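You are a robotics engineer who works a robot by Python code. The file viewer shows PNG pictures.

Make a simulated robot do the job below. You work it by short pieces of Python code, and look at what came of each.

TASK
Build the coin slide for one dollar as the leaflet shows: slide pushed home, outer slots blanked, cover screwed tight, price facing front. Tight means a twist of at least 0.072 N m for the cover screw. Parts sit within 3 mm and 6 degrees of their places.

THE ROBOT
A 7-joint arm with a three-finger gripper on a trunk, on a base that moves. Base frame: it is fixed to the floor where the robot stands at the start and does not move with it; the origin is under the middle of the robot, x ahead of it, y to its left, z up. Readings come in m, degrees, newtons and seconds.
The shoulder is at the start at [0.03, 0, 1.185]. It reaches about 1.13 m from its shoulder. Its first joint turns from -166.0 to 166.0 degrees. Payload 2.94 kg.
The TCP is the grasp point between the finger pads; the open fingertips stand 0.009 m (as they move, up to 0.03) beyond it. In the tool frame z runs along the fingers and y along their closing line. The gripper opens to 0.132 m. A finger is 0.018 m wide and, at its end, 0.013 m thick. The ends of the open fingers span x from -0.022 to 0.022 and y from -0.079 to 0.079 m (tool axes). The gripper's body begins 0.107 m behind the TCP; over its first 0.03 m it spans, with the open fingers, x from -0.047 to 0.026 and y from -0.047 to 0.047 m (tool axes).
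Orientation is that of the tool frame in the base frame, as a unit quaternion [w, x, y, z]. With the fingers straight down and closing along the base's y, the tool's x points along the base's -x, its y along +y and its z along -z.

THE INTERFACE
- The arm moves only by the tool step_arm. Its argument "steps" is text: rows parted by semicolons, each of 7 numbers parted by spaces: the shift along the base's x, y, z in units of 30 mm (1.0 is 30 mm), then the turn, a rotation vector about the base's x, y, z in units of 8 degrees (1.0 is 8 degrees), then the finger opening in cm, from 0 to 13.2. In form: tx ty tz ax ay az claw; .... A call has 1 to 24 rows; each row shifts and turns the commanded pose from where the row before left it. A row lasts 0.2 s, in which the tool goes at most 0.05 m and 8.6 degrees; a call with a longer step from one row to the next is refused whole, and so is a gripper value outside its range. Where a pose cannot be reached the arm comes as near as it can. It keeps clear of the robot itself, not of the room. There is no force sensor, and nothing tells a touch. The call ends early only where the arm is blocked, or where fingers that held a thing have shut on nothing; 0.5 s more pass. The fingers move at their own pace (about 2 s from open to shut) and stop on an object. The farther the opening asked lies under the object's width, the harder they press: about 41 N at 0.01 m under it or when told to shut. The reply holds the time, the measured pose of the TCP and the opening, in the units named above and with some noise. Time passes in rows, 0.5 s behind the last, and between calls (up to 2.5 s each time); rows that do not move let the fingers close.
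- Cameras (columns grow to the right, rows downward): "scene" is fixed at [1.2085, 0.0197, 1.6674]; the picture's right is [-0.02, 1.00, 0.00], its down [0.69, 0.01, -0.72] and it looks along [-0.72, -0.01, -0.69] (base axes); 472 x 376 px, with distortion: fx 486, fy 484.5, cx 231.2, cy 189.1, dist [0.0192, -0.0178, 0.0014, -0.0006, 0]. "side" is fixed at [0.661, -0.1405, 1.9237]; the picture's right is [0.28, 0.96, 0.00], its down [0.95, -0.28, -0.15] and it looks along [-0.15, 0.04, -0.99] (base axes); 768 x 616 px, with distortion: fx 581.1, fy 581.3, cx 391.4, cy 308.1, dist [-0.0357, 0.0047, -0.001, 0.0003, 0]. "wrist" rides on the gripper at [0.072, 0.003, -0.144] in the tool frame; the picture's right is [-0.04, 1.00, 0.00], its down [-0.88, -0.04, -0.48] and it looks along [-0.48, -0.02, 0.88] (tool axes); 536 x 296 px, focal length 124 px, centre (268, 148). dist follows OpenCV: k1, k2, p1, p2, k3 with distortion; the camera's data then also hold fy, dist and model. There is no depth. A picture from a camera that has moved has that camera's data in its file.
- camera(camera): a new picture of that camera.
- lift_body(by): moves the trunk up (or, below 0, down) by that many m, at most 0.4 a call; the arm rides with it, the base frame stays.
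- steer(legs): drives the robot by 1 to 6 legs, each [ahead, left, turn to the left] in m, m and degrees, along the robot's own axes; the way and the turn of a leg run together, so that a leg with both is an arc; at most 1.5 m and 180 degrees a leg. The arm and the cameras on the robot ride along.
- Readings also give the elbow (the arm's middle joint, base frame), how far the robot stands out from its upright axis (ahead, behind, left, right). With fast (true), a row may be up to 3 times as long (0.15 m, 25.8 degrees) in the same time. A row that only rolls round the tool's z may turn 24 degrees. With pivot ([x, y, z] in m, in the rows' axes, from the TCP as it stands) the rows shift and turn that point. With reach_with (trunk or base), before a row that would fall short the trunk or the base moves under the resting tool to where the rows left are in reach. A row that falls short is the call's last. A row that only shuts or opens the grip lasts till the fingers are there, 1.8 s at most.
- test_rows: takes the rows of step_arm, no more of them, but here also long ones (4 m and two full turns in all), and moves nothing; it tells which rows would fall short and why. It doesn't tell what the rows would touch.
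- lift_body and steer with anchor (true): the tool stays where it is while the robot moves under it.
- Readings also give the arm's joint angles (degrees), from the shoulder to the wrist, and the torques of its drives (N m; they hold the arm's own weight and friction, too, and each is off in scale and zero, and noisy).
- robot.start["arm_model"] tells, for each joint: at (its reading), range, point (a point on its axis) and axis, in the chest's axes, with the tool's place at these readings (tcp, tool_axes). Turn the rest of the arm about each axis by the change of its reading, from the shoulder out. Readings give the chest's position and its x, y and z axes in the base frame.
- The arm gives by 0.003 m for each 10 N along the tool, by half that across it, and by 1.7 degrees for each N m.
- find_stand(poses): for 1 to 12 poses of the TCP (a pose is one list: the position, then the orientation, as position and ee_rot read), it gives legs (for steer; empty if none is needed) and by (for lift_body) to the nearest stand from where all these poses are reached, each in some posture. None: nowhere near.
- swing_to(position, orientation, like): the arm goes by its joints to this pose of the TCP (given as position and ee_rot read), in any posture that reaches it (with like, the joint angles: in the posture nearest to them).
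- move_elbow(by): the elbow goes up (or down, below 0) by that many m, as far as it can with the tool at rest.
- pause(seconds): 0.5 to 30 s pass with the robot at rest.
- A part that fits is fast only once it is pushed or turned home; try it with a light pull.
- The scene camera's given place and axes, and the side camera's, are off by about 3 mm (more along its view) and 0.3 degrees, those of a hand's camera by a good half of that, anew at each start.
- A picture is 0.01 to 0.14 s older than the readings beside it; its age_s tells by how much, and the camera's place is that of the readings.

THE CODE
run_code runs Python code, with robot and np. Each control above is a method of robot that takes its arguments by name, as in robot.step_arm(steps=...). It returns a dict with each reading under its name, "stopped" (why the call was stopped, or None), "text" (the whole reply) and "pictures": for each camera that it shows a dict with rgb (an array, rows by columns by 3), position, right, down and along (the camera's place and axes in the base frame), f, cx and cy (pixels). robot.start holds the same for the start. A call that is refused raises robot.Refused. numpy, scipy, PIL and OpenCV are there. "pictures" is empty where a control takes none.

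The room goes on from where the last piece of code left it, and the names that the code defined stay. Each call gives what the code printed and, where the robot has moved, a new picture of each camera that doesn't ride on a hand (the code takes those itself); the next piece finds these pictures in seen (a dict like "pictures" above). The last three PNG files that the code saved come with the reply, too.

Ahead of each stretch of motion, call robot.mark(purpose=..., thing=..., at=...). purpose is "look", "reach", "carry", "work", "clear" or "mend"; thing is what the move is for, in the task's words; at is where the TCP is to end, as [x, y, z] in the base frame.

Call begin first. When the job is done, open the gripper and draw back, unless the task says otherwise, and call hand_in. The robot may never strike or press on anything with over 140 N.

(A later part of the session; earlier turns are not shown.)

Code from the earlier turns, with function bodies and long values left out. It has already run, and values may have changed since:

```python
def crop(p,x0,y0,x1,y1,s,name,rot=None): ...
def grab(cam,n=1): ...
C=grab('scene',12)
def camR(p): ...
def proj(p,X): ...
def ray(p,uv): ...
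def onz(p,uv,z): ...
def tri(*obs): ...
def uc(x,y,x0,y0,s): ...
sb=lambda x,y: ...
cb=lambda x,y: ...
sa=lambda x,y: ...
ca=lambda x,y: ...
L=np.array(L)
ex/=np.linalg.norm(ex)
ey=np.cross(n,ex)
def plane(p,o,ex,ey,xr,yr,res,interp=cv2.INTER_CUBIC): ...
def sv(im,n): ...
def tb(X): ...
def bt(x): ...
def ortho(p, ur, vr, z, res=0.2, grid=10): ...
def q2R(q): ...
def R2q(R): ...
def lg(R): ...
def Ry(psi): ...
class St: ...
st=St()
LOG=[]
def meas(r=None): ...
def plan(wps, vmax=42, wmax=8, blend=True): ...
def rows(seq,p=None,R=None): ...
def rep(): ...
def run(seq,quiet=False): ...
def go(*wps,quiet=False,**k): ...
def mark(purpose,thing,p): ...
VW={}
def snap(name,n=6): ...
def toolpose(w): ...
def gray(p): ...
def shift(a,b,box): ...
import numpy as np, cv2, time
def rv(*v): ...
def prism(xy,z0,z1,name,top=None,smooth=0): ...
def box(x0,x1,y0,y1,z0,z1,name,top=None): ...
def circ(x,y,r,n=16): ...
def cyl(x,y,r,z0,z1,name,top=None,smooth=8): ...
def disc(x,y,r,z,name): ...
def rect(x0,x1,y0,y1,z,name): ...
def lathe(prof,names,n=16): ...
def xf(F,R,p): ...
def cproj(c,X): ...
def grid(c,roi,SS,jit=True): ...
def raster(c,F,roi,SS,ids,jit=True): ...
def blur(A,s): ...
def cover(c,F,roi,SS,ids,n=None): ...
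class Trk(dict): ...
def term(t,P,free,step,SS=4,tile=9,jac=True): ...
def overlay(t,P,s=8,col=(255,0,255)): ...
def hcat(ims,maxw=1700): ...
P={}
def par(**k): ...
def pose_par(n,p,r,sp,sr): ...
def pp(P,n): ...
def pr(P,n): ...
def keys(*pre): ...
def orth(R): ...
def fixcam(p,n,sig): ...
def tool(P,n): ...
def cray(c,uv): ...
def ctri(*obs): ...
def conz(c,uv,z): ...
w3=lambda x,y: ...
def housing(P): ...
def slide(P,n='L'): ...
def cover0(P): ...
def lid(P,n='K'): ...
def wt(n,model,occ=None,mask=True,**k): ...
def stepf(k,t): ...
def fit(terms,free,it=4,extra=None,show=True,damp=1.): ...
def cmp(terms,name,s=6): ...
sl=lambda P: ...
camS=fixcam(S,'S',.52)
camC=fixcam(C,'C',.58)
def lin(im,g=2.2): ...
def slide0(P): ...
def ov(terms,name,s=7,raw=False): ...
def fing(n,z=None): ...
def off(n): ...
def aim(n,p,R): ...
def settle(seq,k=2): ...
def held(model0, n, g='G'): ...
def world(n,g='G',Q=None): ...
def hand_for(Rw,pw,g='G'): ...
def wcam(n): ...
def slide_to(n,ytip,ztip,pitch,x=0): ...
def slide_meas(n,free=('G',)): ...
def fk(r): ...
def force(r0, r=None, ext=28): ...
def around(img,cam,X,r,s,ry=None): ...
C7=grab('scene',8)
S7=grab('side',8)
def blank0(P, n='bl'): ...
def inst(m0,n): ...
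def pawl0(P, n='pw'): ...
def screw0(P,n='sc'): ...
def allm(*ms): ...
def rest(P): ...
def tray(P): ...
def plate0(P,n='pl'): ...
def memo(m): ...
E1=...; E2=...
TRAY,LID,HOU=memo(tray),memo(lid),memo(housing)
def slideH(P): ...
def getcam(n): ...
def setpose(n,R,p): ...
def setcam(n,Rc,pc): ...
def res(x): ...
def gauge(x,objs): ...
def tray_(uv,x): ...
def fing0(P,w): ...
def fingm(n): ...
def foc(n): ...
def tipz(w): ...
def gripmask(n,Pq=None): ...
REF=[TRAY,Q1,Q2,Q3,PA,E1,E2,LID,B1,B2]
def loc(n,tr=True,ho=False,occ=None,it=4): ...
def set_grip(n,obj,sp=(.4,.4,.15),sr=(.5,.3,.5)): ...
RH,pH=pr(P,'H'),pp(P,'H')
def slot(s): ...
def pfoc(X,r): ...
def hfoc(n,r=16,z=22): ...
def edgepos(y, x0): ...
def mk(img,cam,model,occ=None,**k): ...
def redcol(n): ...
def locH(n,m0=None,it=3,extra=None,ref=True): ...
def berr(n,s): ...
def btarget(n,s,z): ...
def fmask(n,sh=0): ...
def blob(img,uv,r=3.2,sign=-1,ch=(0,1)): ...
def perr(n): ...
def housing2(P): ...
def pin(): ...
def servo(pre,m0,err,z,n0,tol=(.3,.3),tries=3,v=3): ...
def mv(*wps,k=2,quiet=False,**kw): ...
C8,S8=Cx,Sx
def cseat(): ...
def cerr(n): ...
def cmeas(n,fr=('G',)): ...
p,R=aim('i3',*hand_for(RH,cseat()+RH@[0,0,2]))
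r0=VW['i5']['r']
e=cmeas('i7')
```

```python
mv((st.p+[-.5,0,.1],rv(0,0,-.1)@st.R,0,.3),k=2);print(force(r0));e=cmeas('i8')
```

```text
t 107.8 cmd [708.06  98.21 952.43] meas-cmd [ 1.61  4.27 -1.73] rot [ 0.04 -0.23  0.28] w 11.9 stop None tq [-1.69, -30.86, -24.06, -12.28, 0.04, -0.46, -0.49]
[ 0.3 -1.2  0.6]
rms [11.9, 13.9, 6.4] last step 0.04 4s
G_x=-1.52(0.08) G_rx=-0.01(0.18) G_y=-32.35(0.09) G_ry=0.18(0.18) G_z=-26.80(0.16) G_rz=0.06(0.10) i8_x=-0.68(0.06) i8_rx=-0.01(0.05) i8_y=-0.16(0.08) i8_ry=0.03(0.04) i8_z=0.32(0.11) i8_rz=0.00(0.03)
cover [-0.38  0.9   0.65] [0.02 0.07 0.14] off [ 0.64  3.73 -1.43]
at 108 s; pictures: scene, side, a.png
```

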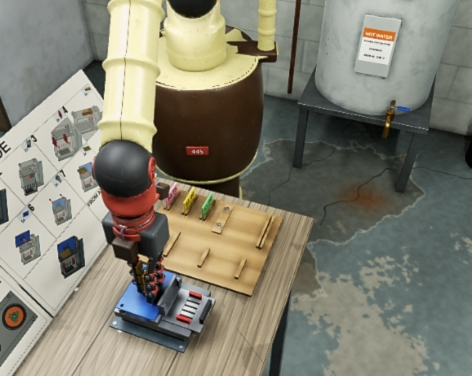

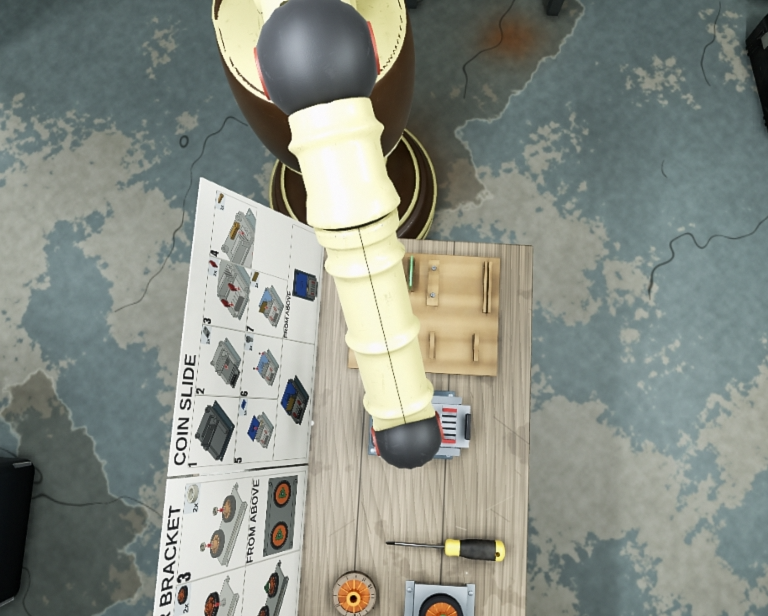

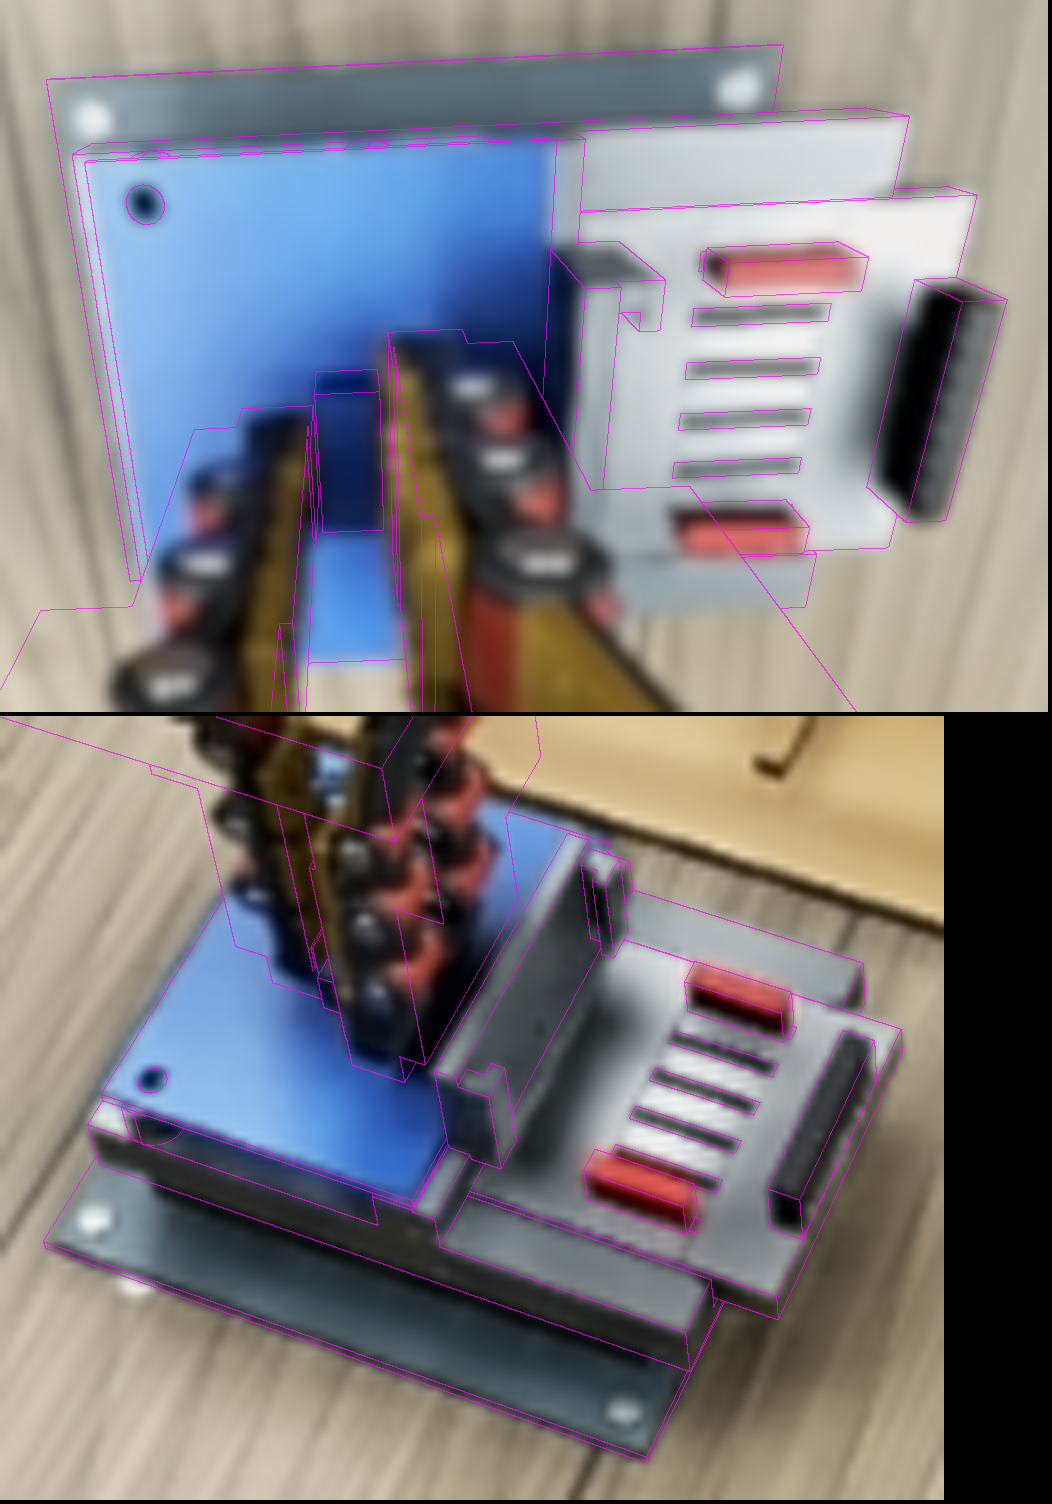

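```python
mv((st.p+[.15,-.65,-.1],None,0,.35),k=2);print(force(r0));e=cmeas('i9')
```

```text
t 108.7 cmd [708.21  97.56 952.33] meas-cmd [ 1.46  4.92 -1.63] rot [ 0.15 -0.21  0.28] w 11.9 stop None tq [-1.05, -30.93, -23.99, -11.31, -0.23, -0.37, -0.47]
[ 0.3 -0.   1. ]
rms [11.5, 13.9, 6.2] last step 0.05 4s
G_x=-1.53(0.08) G_rx=-0.01(0.18) G_y=-32.34(0.09) G_ry=0.18(0.17) G_z=-26.82(0.16) G_rz=0.05(0.10) i9_x=-0.67(0.06) i9_rx=-0.01(0.05) i9_y=-0.15(0.09) i9_ry=0.02(0.04) i9_z=0.35(0.11) i9_rz=0.00(0.03)
cover [-0.4   0.9   0.65] [0.06 0.04 0.17] off [ 0.45  4.35 -1.3 ]
at 109 s; pictures: scene, side, a.png
```

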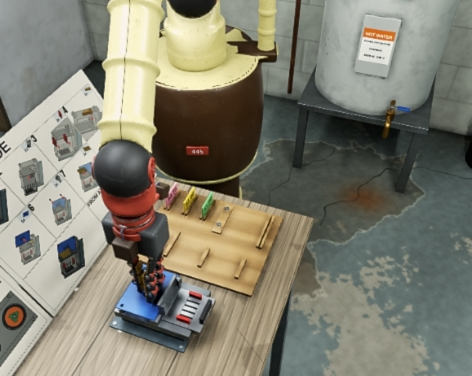

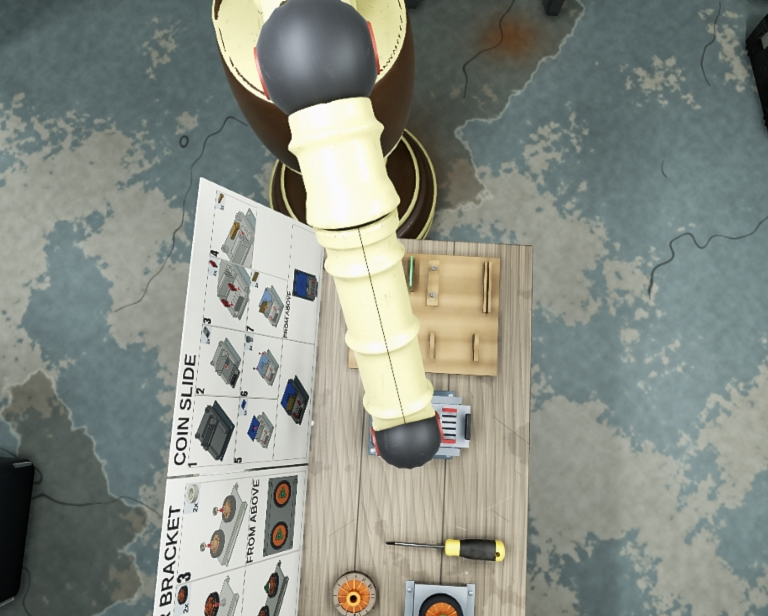

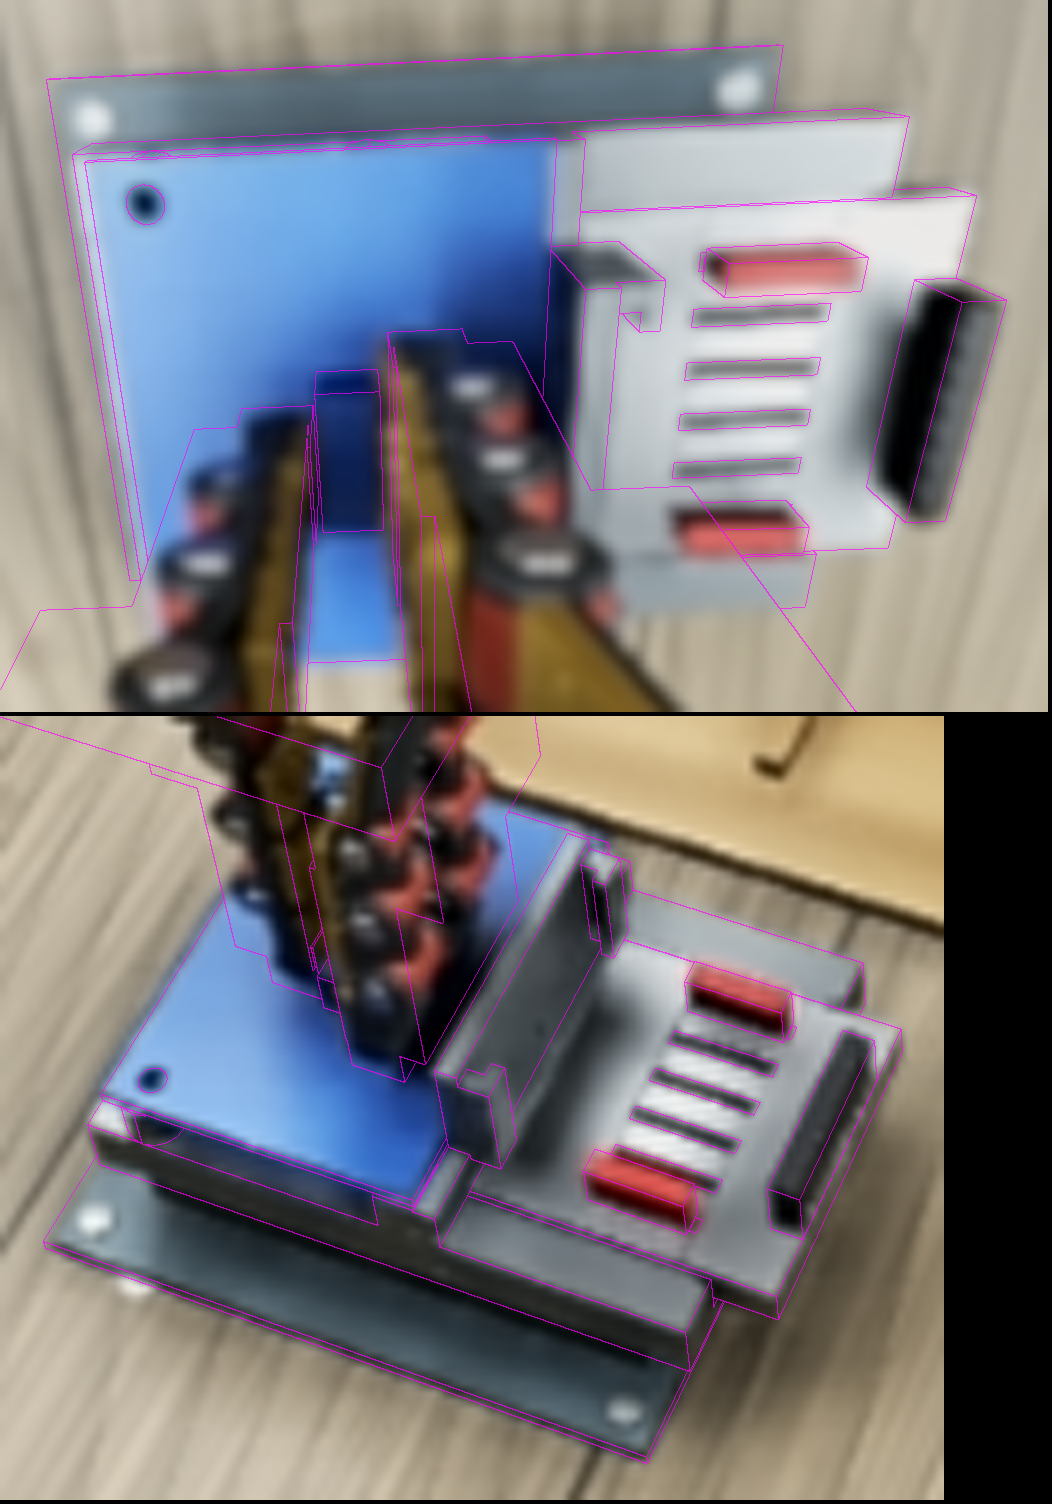

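```python
def boss(s,dz=0): return pH+RH@[s*P['h_bs'],0,P['h_bh']+dz]
def holepos(im,c,s,dz,r=2.8):
    X=boss(s,dz);return (RH.T@(conz(c,blob(im,cproj(c,X)[0],r,ch=(1,2)),X[2])-X))[:2].round(2)
Cx=grab('scene',10)
print('posts: scene',holepos(C8,camC(P),-1,0,2.2),holepos(C8,camC(P),1,0,2.2),'side',holepos(S8,camS(P),-1,0),holepos(S8,camS(P),1,0),'wrist',holepos(VW['c9'],wcam('c9')(P),-1,0,4),holepos(VW['h1'],wcam('h1')(P),1,0,4),holepos(VW['i1'],wcam('i1')(P),-1,0,5))
print('cover: scene',holepos(Cx,camC(P),1,3),'wrist',[holepos(VW[n],wcam(n)(P),-1,3,4) for n in('i6','i7','i9')])
```

```text
posts: scene [0.05 0.04] [ 0.3  -0.22] side [-0.02  0.12] [0.23 0.11] wrist [ 0.03 -0.16] [-0.06  0.06] [-0.02 -0.27]
cover: scene [-0.54  0.69] wrist [array([ 0.58, -0.87]), array([ 0.75, -0.19]), array([-0.39,  0.68])]
at 109 s; pictures: none, as the robot has not moved
```

```python
mv((st.p+[.25,-.8,0],None,0,.3),k=2);print(force(r0));e=cmeas('i10');Cx=grab('scene',10)
print('cover: scene',holepos(Cx,camC(P),1,3),'wrist',holepos(VW['i10'],wcam('i10')(P),-1,3,4))
```

```text
t 109.8 cmd [708.46  96.76 952.33] meas-cmd [ 0.79  3.57 -1.93] rot [ 0.11  0.01 -0.19] w 11.9 stop None tq [-1.44, -31.91, -24.51, -11.52, -0.19, -0.52, -0.37]
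[-0.1 -0.4  0.3]
rms [12.5, 14.1, 6.6] last step 0.22 4s
G_x=-1.53(0.08) G_rx=0.03(0.18) G_y=-32.32(0.09) G_ry=0.13(0.18) G_z=-26.72(0.17) G_rz=0.05(0.11) i10_x=-1.13(0.07) i10_rx=-0.03(0.05) i10_y=-0.01(0.09) i10_ry=-0.02(0.03) i10_z=0.16(0.11) i10_rz=0.18(0.03)
cover [-0.82 -0.62  0.59] [ 0.06  0.17 -0.28] off [ 0.11  3.62 -1.48]
cover: scene [-21.13 116.66] wrist [-0.64 -0.31]
at 110 s; pictures: scene, side, a.png
```

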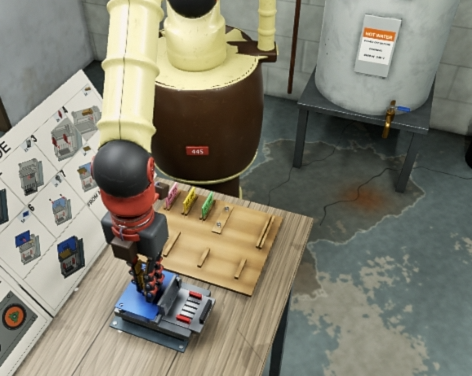

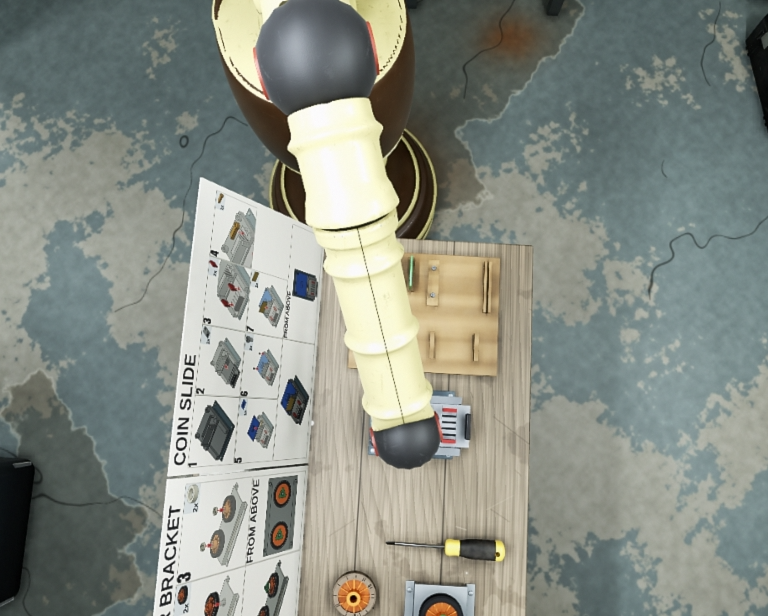

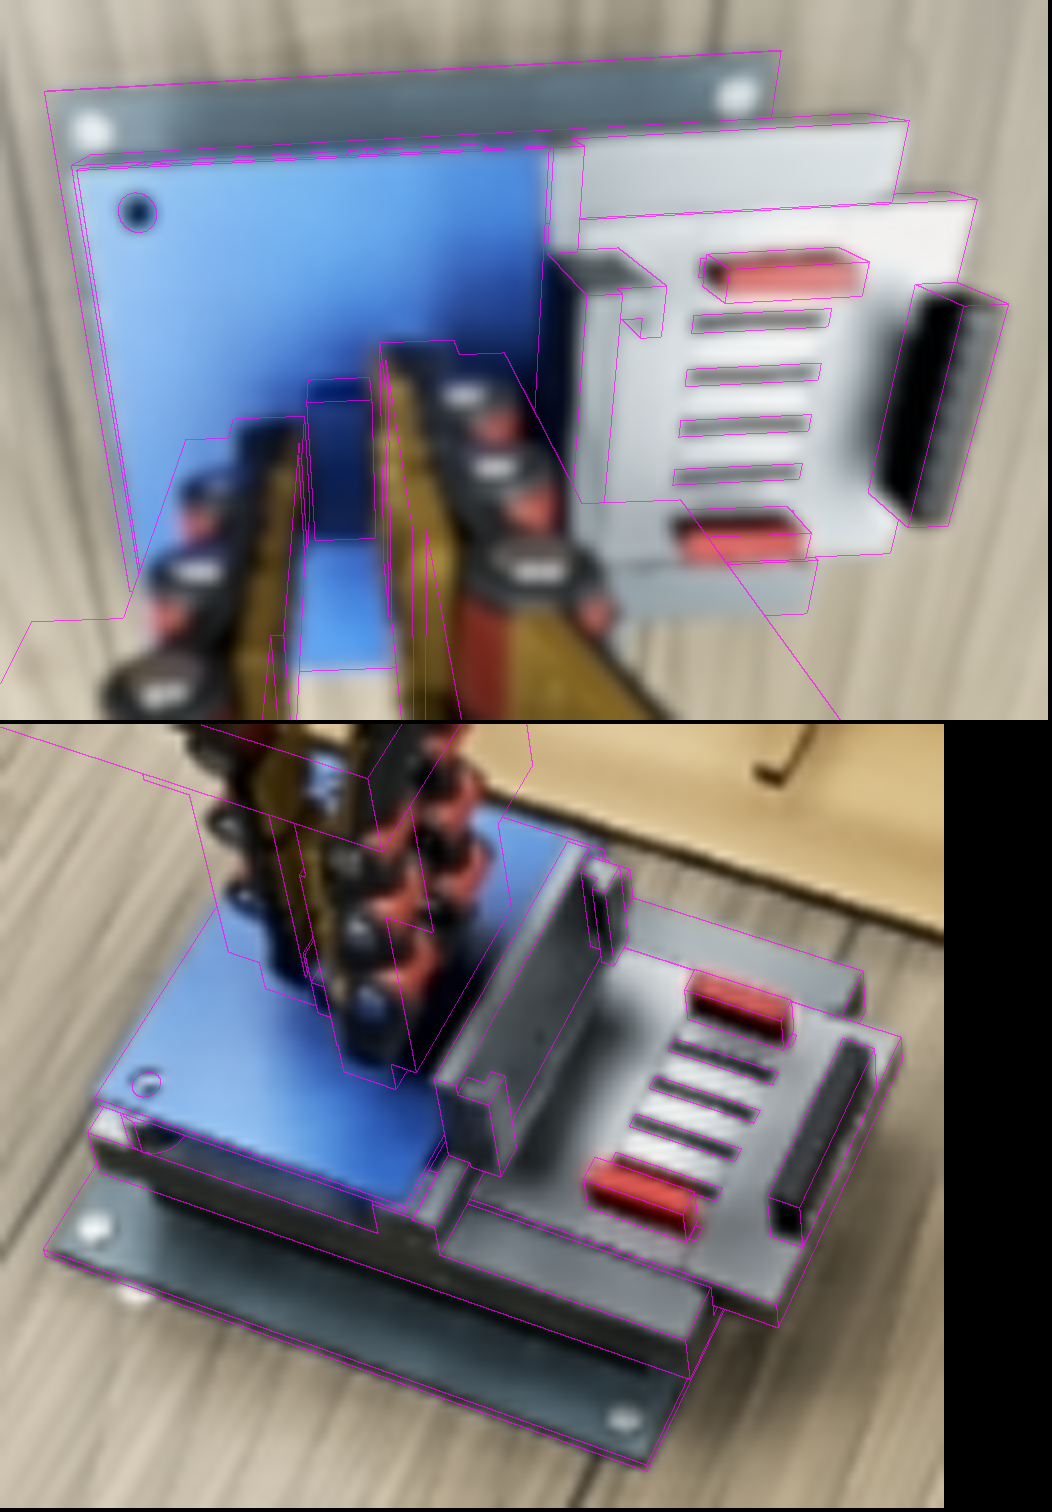

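```python
for l in LOG[-8:]: print(l[0].round(2),l[3]['joint angles'],l[3]['chest position'],l[3]['chest axes'][2])
mv((st.p+[.6,.35,-.1],rv(0,0,.12)@st.R,0,.35),k=2);print(force(r0));e=cmeas('i11');Cx=grab('scene',10)
print('cover: scene',holepos(Cx,camC(P),1,3),'wrist',holepos(VW['i11'],wcam('i11')(P),-1,3,4),st.r['joint angles'])
```

```text
[707.46  95.02 958.4 ] [3.2, 37.6, 21.2, 69.3, -1.3, 51.4, 16.5] [-0.0298, -0.101, 1.1867] [-0.0049, -0.0188, 0.9998]
[709.5   98.1  954.48] [3.1, 38.8, 20.8, 68.2, -1.3, 52.3, 17.1] [-0.0313, -0.1006, 1.1857] [-0.0046, -0.0189, 0.9998]
[708.86  97.11 954.23] [3.0, 38.8, 20.8, 68.2, -1.8, 52.7, 17.6] [-0.0314, -0.1006, 1.1857] [-0.0047, -0.0188, 0.9998]
[709.16  97.61 950.93] [3.0, 39.1, 20.8, 68.0, -2.0, 52.4, 17.7] [-0.0313, -0.1014, 1.186] [-0.0054, -0.0186, 0.9998]
[708.56  98.21 952.33] [3.1, 38.8, 20.9, 68.3, -1.4, 52.1, 17.2] [-0.031, -0.1, 1.1859] [-0.0048, -0.0188, 0.9998]
[708.06  98.21 952.43] [3.0, 38.7, 20.9, 68.4, -1.4, 52.0, 17.3] [-0.0311, -0.1, 1.1859] [-0.0049, -0.0188, 0.9998]
[708.21  97.56 952.33] [3.0, 38.7, 21.0, 68.4, -1.3, 52.0, 17.2] [-0.031, -0.0999, 1.1859] [-0.0048, -0.0188, 0.9998]
[708.46  96.76 952.33] [3.1, 38.7, 20.9, 68.4, -1.4, 52.2, 17.6] [-0.0312, -0.0999, 1.1859] [-0.0049, -0.0188, 0.9998]
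t 110.9 cmd [709.06  97.11 952.23] meas-cmd [ 0.85  3.76 -2.13] rot [ 0.11  0.01 -0.31] w 11.9 stop None tq [-2.12, -31.87, -23.7, -11.86, -0.24, -0.57, -0.4]
[-0.2 -0.5  0.8]
rms [12.1, 13.9, 6.5] last step 0.07 4s
G_x=-1.49(0.08) G_rx=-0.05(0.18) G_y=-32.32(0.09) G_ry=0.16(0.18) G_z=-26.69(0.16) G_rz=0.02(0.10) i11_x=-0.75(0.06) i11_rx=-0.04(0.05) i11_y=-0.03(0.08) i11_ry=-0.01(0.03) i11_z=0.22(0.10) i11_rz=0.02(0.03)
cover [-0.18 -0.48  0.76] [-0.04  0.19 -0.29] off [ 0.1   3.41 -1.25]
cover: scene [-0.07  0.85] wrist [-0.04 -0.39] [3.1, 38.8, 20.9, 68.2, -1.4, 52.3, 17.7]
at 111 s; pictures: scene, side, a.png
```

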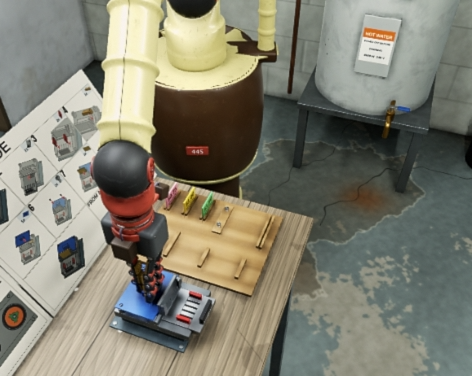

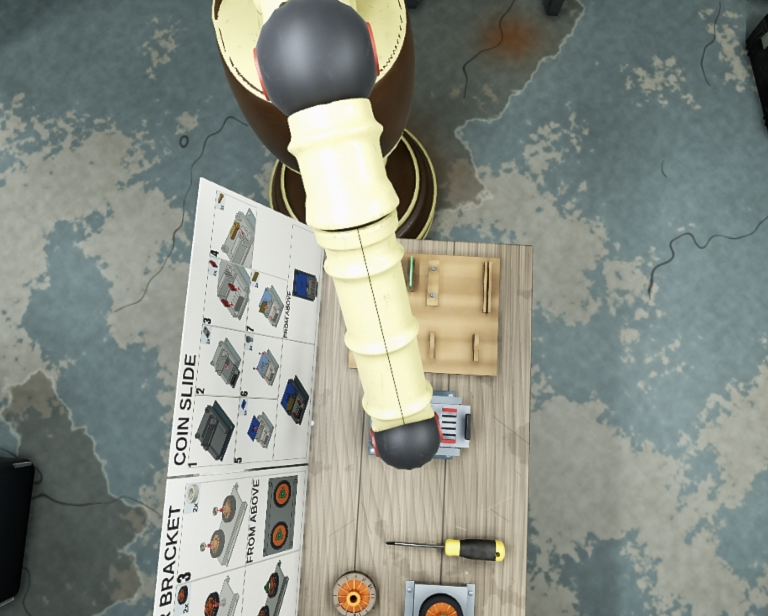

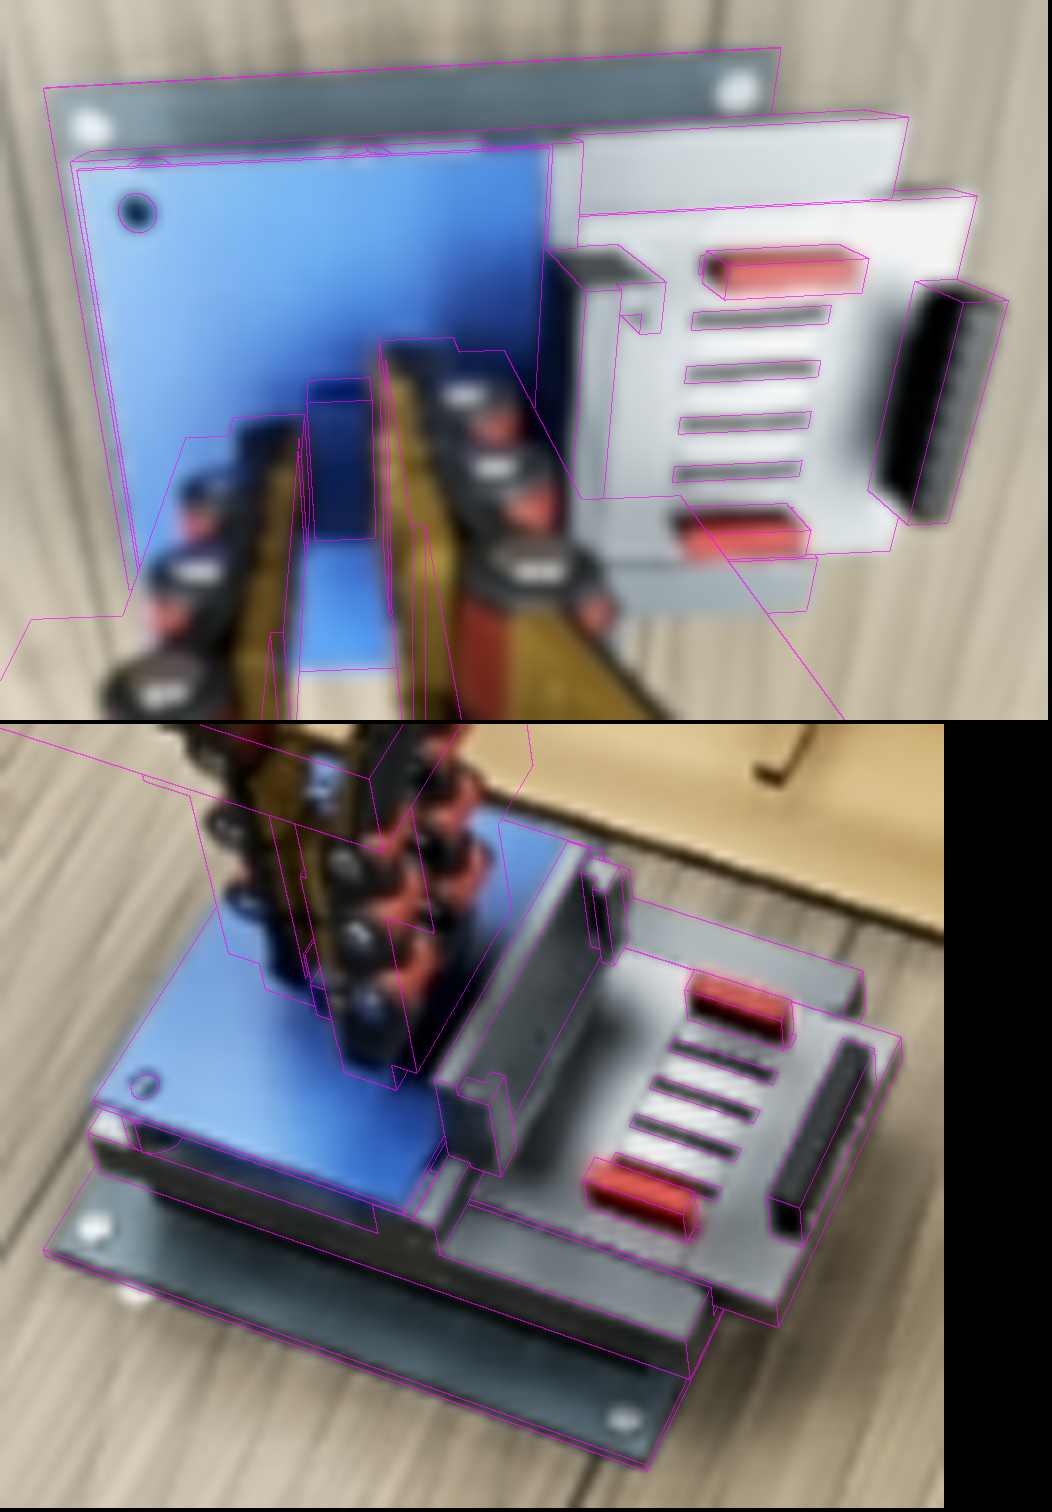

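```python
mv((st.p+[.1,.35,-.2],rv(0,0,.12)@st.R,0,.35),k=2);print(force(r0));e=cmeas('i12');Cx=grab('scene',10)
print('cover: scene',holepos(Cx,camC(P),1,3),'wrist',holepos(VW['i12'],wcam('i12')(P),-1,3,4),st.r['joint angles'])
X=pp(P,'E2')
sv(hcat([around(C8,camC,X,9,22),around(S7,camS,X,9,22)]+[around(VW[n],wcam(n),X,9,22) for n in('b1','b2','b4','d1','d2','d3','f2','g2')]+[around(VW[n],wcam(n),pp(P,'E1'),9,22) for n in('b2','b4','d3','g2')]+[around(VW[n],wcam(n),X,9,22) for n in('e1','e7')]),'b.png')
o=L.mean(0)
sv(np.hstack([plane(S7,o,ex,-ey,(-.075,-.01),(-.095,-.055),.0001,cv2.INTER_LANCZOS4),plane(C,o,ex,-ey,(-.075,-.01),(-.095,-.055),.0001,cv2.INTER_LANCZOS4)]),'c.png')
```

```text
t 111.8 cmd [709.16  97.46 952.03] meas-cmd [ 1.08  2.47 -1.03] rot [-0.08 -0.25  0.04] w 11.9 stop None tq [-1.39, -29.91, -23.12, -10.91, -0.21, -0.94, -0.28]
[-1.5 -0.7  3.8]
rms [12.4, 13.8, 7.1] last step 0.09 4s
G_x=-1.50(0.08) G_rx=-0.03(0.18) G_y=-32.32(0.09) G_ry=0.14(0.17) G_z=-26.69(0.16) G_rz=0.04(0.10) i12_x=-0.87(0.06) i12_rx=-0.08(0.05) i12_y=-0.09(0.08) i12_ry=-0.02(0.04) i12_z=-0.15(0.10) i12_rz=0.07(0.03)
cover [ 0.67 -0.48  0.52] [-0.09  0.    0.15] off [ 0.54  3.1  -1.33]
cover: scene [-0.06 -0.25] wrist [ 1.04 -0.73] [3.1, 39.0, 20.8, 68.1, -1.6, 52.2, 17.4]
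at 112 s; pictures: scene, side, a.png, b.png, c.png
```

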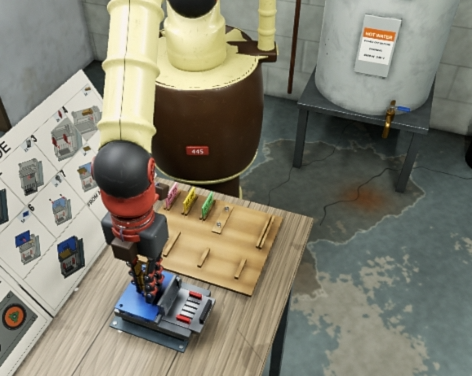

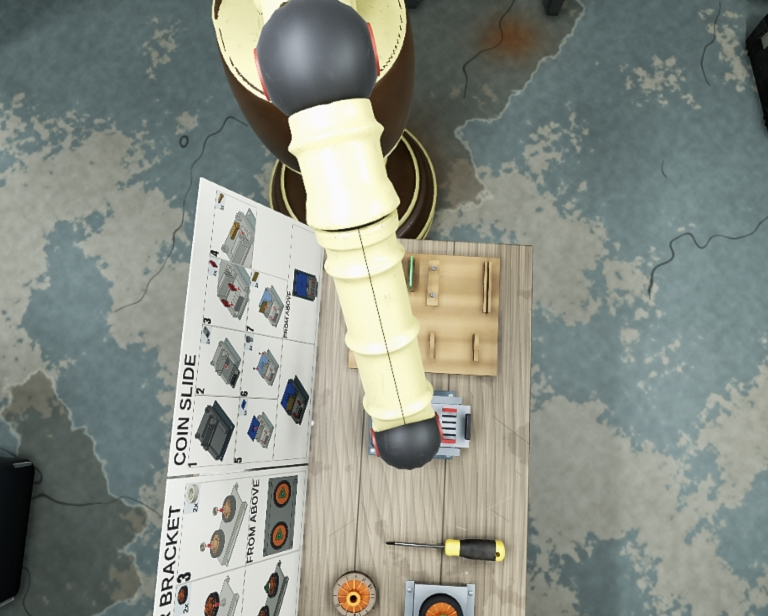

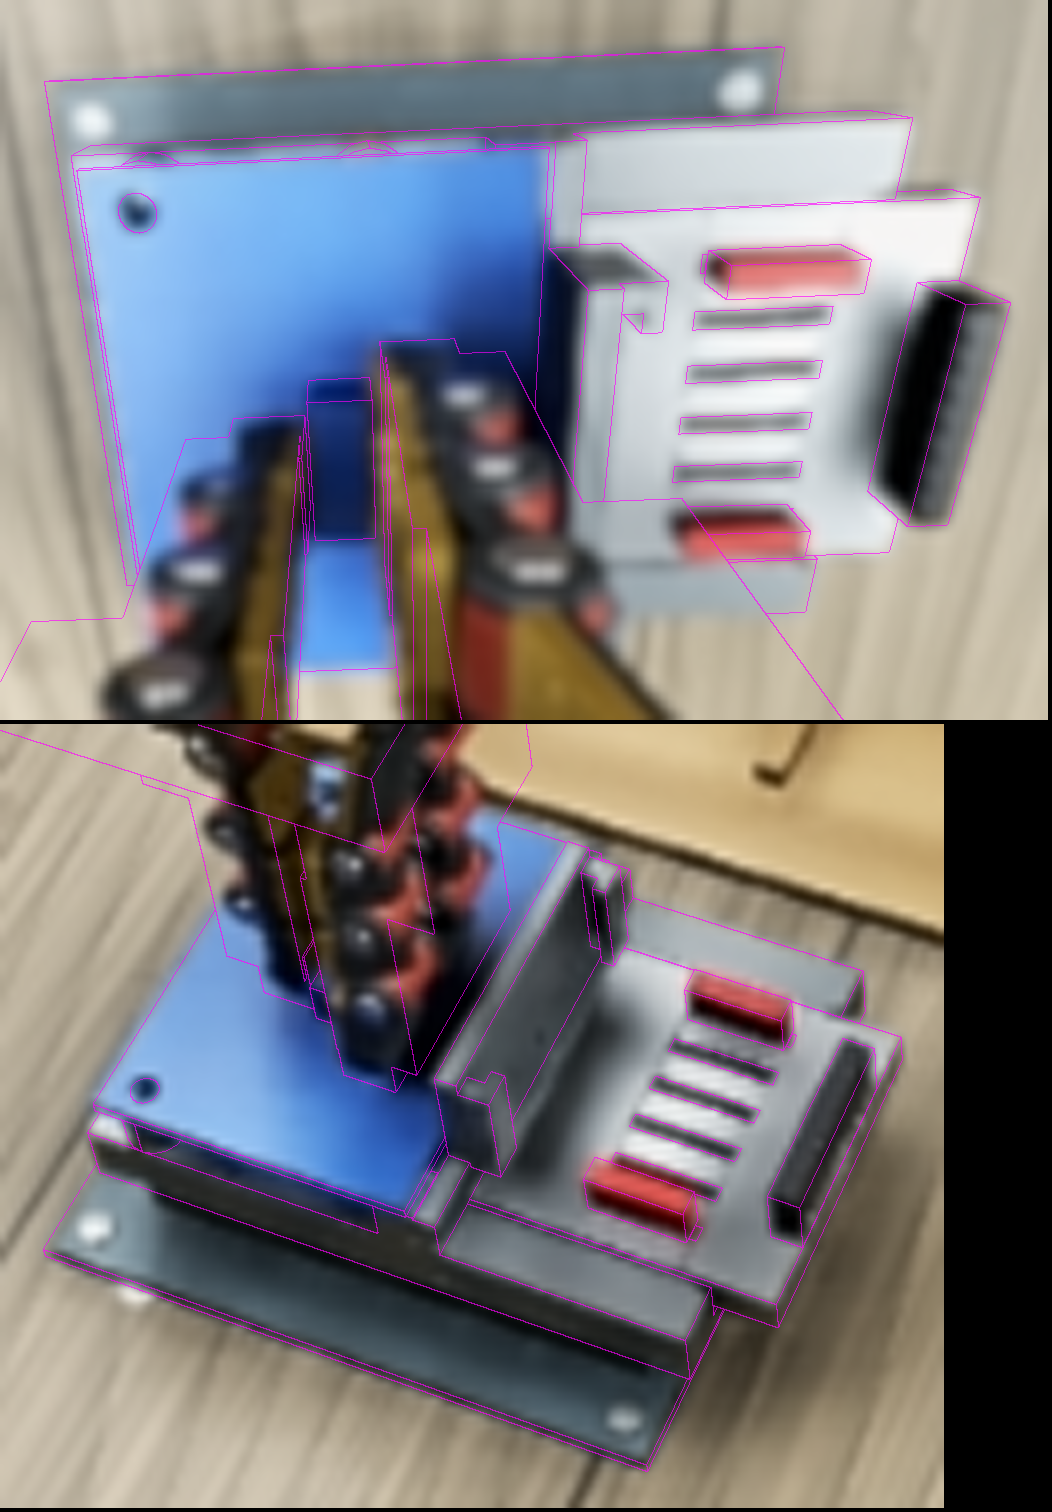

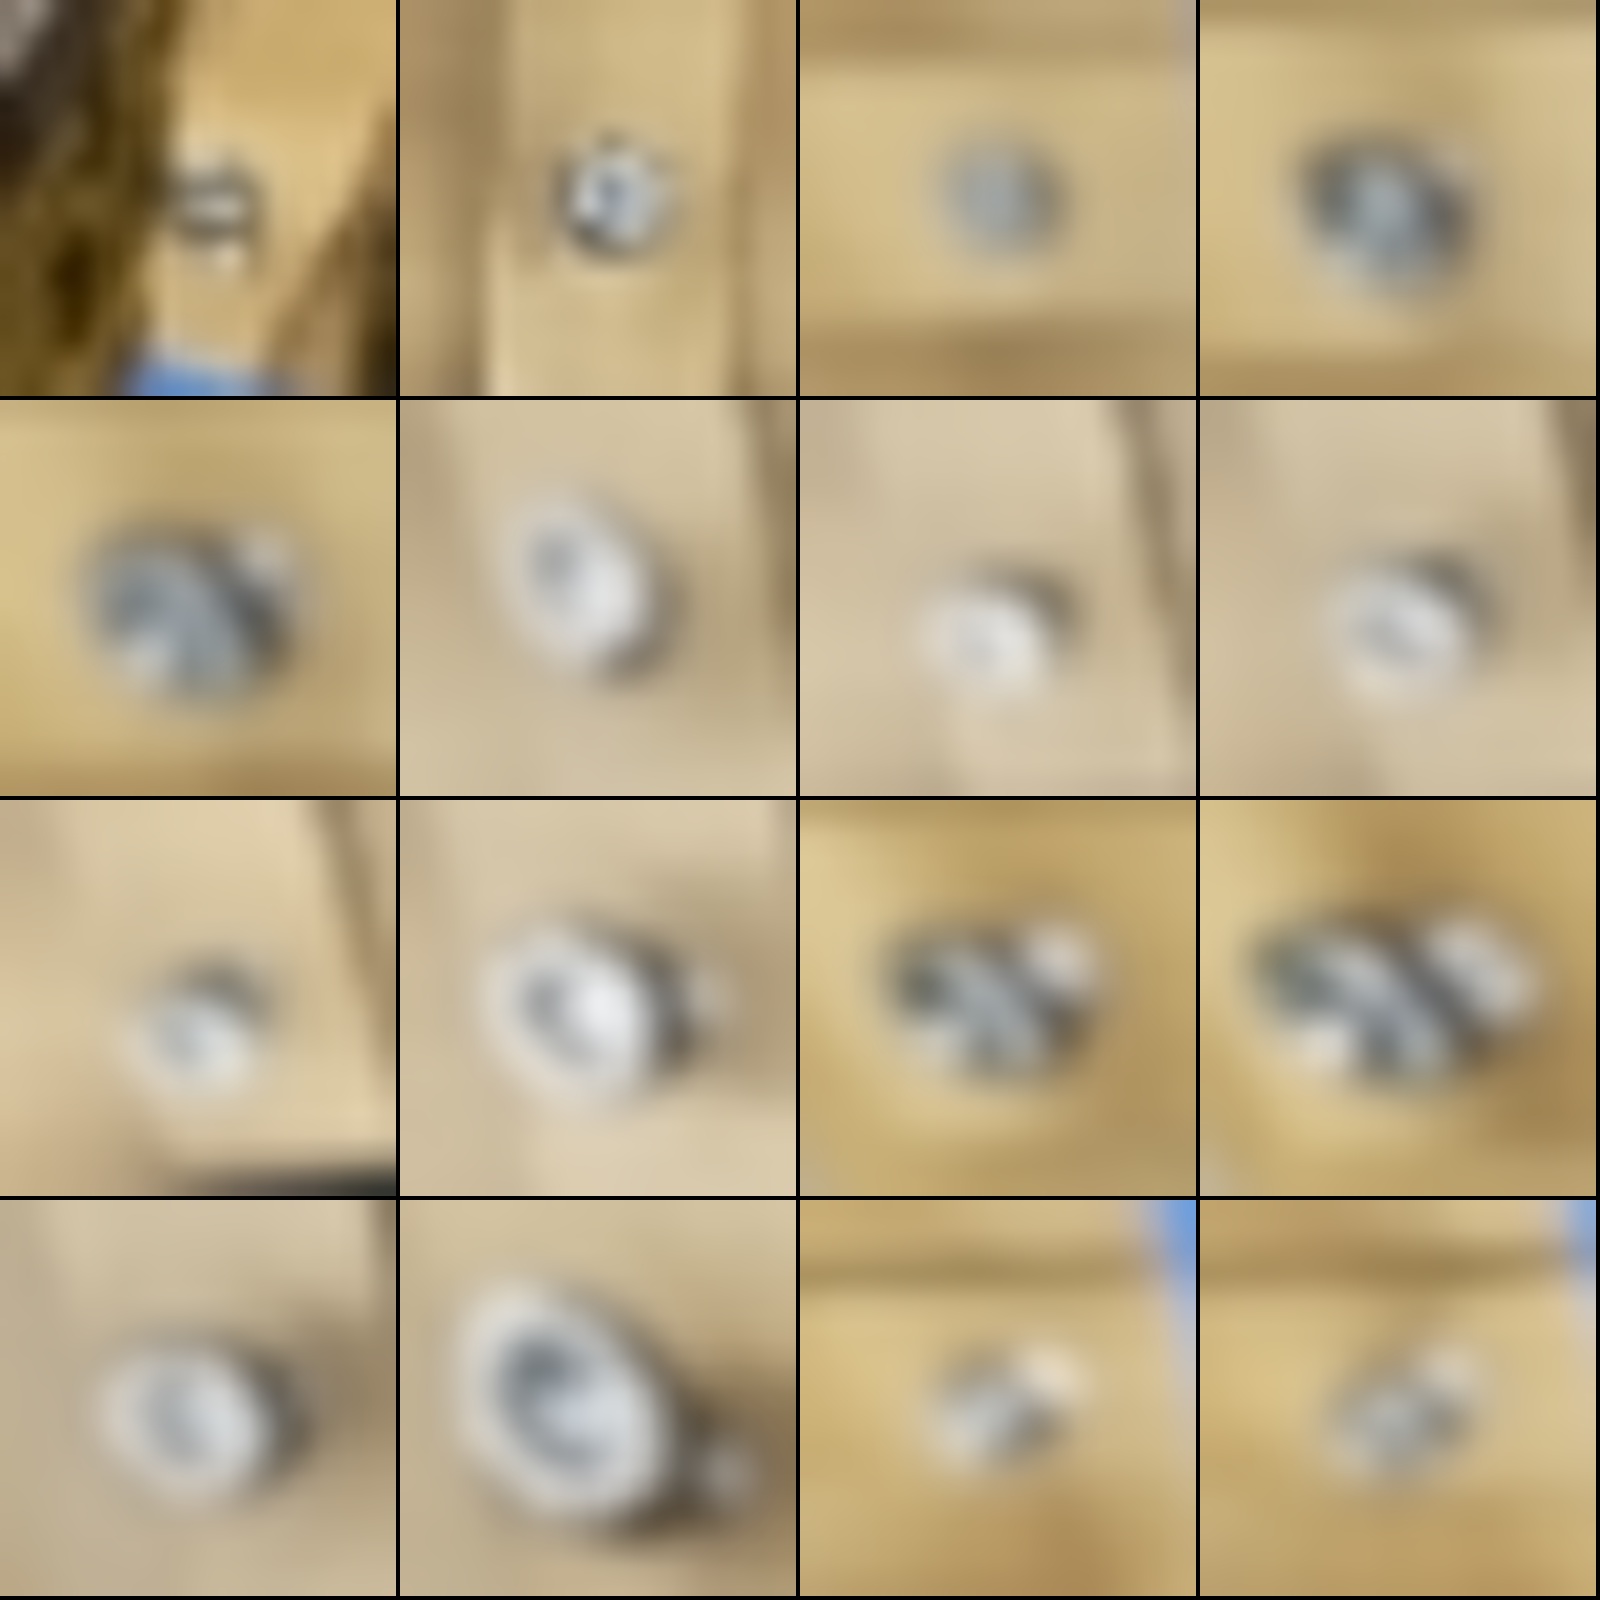

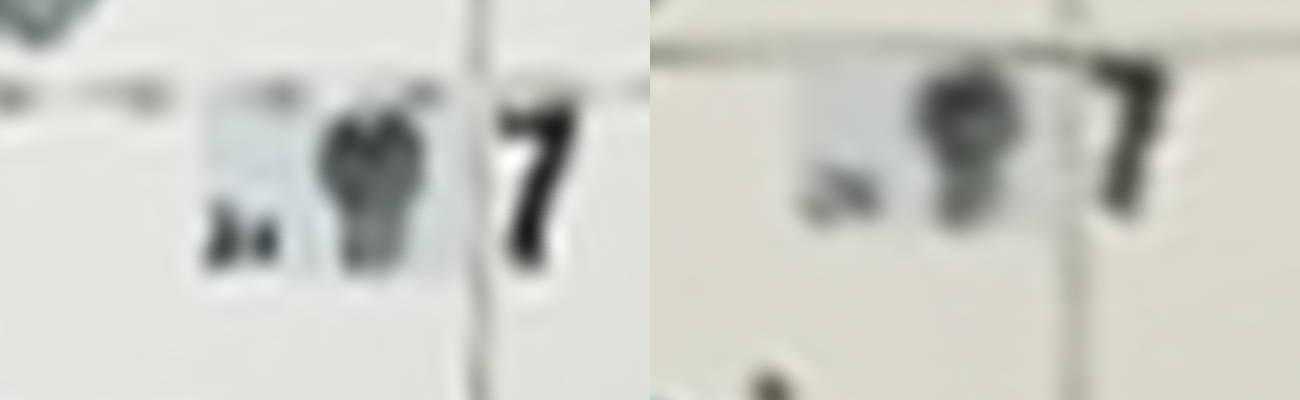

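```python
mv((np.array([708.85,97.6,952.3]),None,0,.35),k=2);print(force(r0));e=cmeas('i13')
par(e_r=(4.6,.7),e_h=(3.5,1),e_c=(.8,.5),e_sr=(2.5,.2),e_L=(13,1.5),e_rr=(2.3,.5))
def screw0(P,n='sc'):
    g=lambda k:P['e_'+k]
    return lathe([(-g('L'),0),(-g('L'),g('sr')),(-g('h'),g('sr')),(-g('h'),g('r')),(-g('c'),g('r')),(0,g('r')-g('c')),(0,g('rr')),(0,0)],[n+a for a in('b','sh','u','side','top','top','x')])
REF.remove(E1);REF.remove(E2);E1,E2=memo(inst(screw0,'E1')),memo(inst(screw0,'E2'));REF+=[E1,E2]
tt=[]
for nm,E in(('E1',E1),('E2',E2)):
    fo=pfoc(pp(P,nm)-[0,0,3],5);m=allm(TRAY,E)
    tt+=[mk(S7,camS,m,focus=fo,pad=2,wt=.5),mk(C7,camC,m,focus=fo,pad=2,wt=.5)]+[wt(n,m,focus=fo,pad=2,dil=3) for n in('b2','b4','d3','f2','g2','e7')]
fit(tt,['e_r','e_h','e_c','e_rr','y_sh']+[a+b for a in('E1_','E2_') for b in 'xyz'],6,extra=lambda P:[(P['E1_z']-P['E2_z'])/.05]);ov(tt,'b.png',14);print(P['Y_z'])
```

```text
t 112.7 cmd [708.85  97.6  952.3 ] meas-cmd [ 0.45  4.12 -1.7 ] rot [ 0.04 -0.23  0.04] w 11.9 stop None tq [-0.91, -30.94, -23.87, -12.35, -0.13, -0.31, -0.33]
[ 0.5 -0.2  0.3]
rms [12.2, 13.9, 6.4] last step 0.07 4s
G_x=-1.48(0.07) G_rx=0.01(0.17) G_y=-32.34(0.08) G_ry=0.17(0.17) G_z=-26.72(0.16) G_rz=0.02(0.09) i13_x=-0.80(0.06) i13_rx=-0.03(0.05) i13_y=-0.21(0.08) i13_ry=-0.06(0.04) i13_z=-0.10(0.10) i13_rz=0.08(0.03)
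cover [0.21 0.42 0.56] [0.   0.09 0.14] off [ 0.4   3.86 -1.5 ]
rms [17.8, 14.4, 11.6, 15.6, 13.3, 15.4, 14.5, 11.6, 14.6, 11.5, 8.2, 8.0, 8.5, 8.2, 16.5, 10.5] last step 0.28 4s
e_r=4.82(0.10) e_h=5.84(0.39) e_c=0.67(0.22) e_rr=3.31(0.14) y_sh=6.51(0.22) E1_x=427.97(0.13) E1_y=146.07(0.15) E1_z=885.28(0.22) E2_x=478.22(0.14) E2_y=145.63(0.13) E2_z=885.28(0.22)
871.3369934417995
at 113 s; pictures: scene, side, a.png, b.png
```

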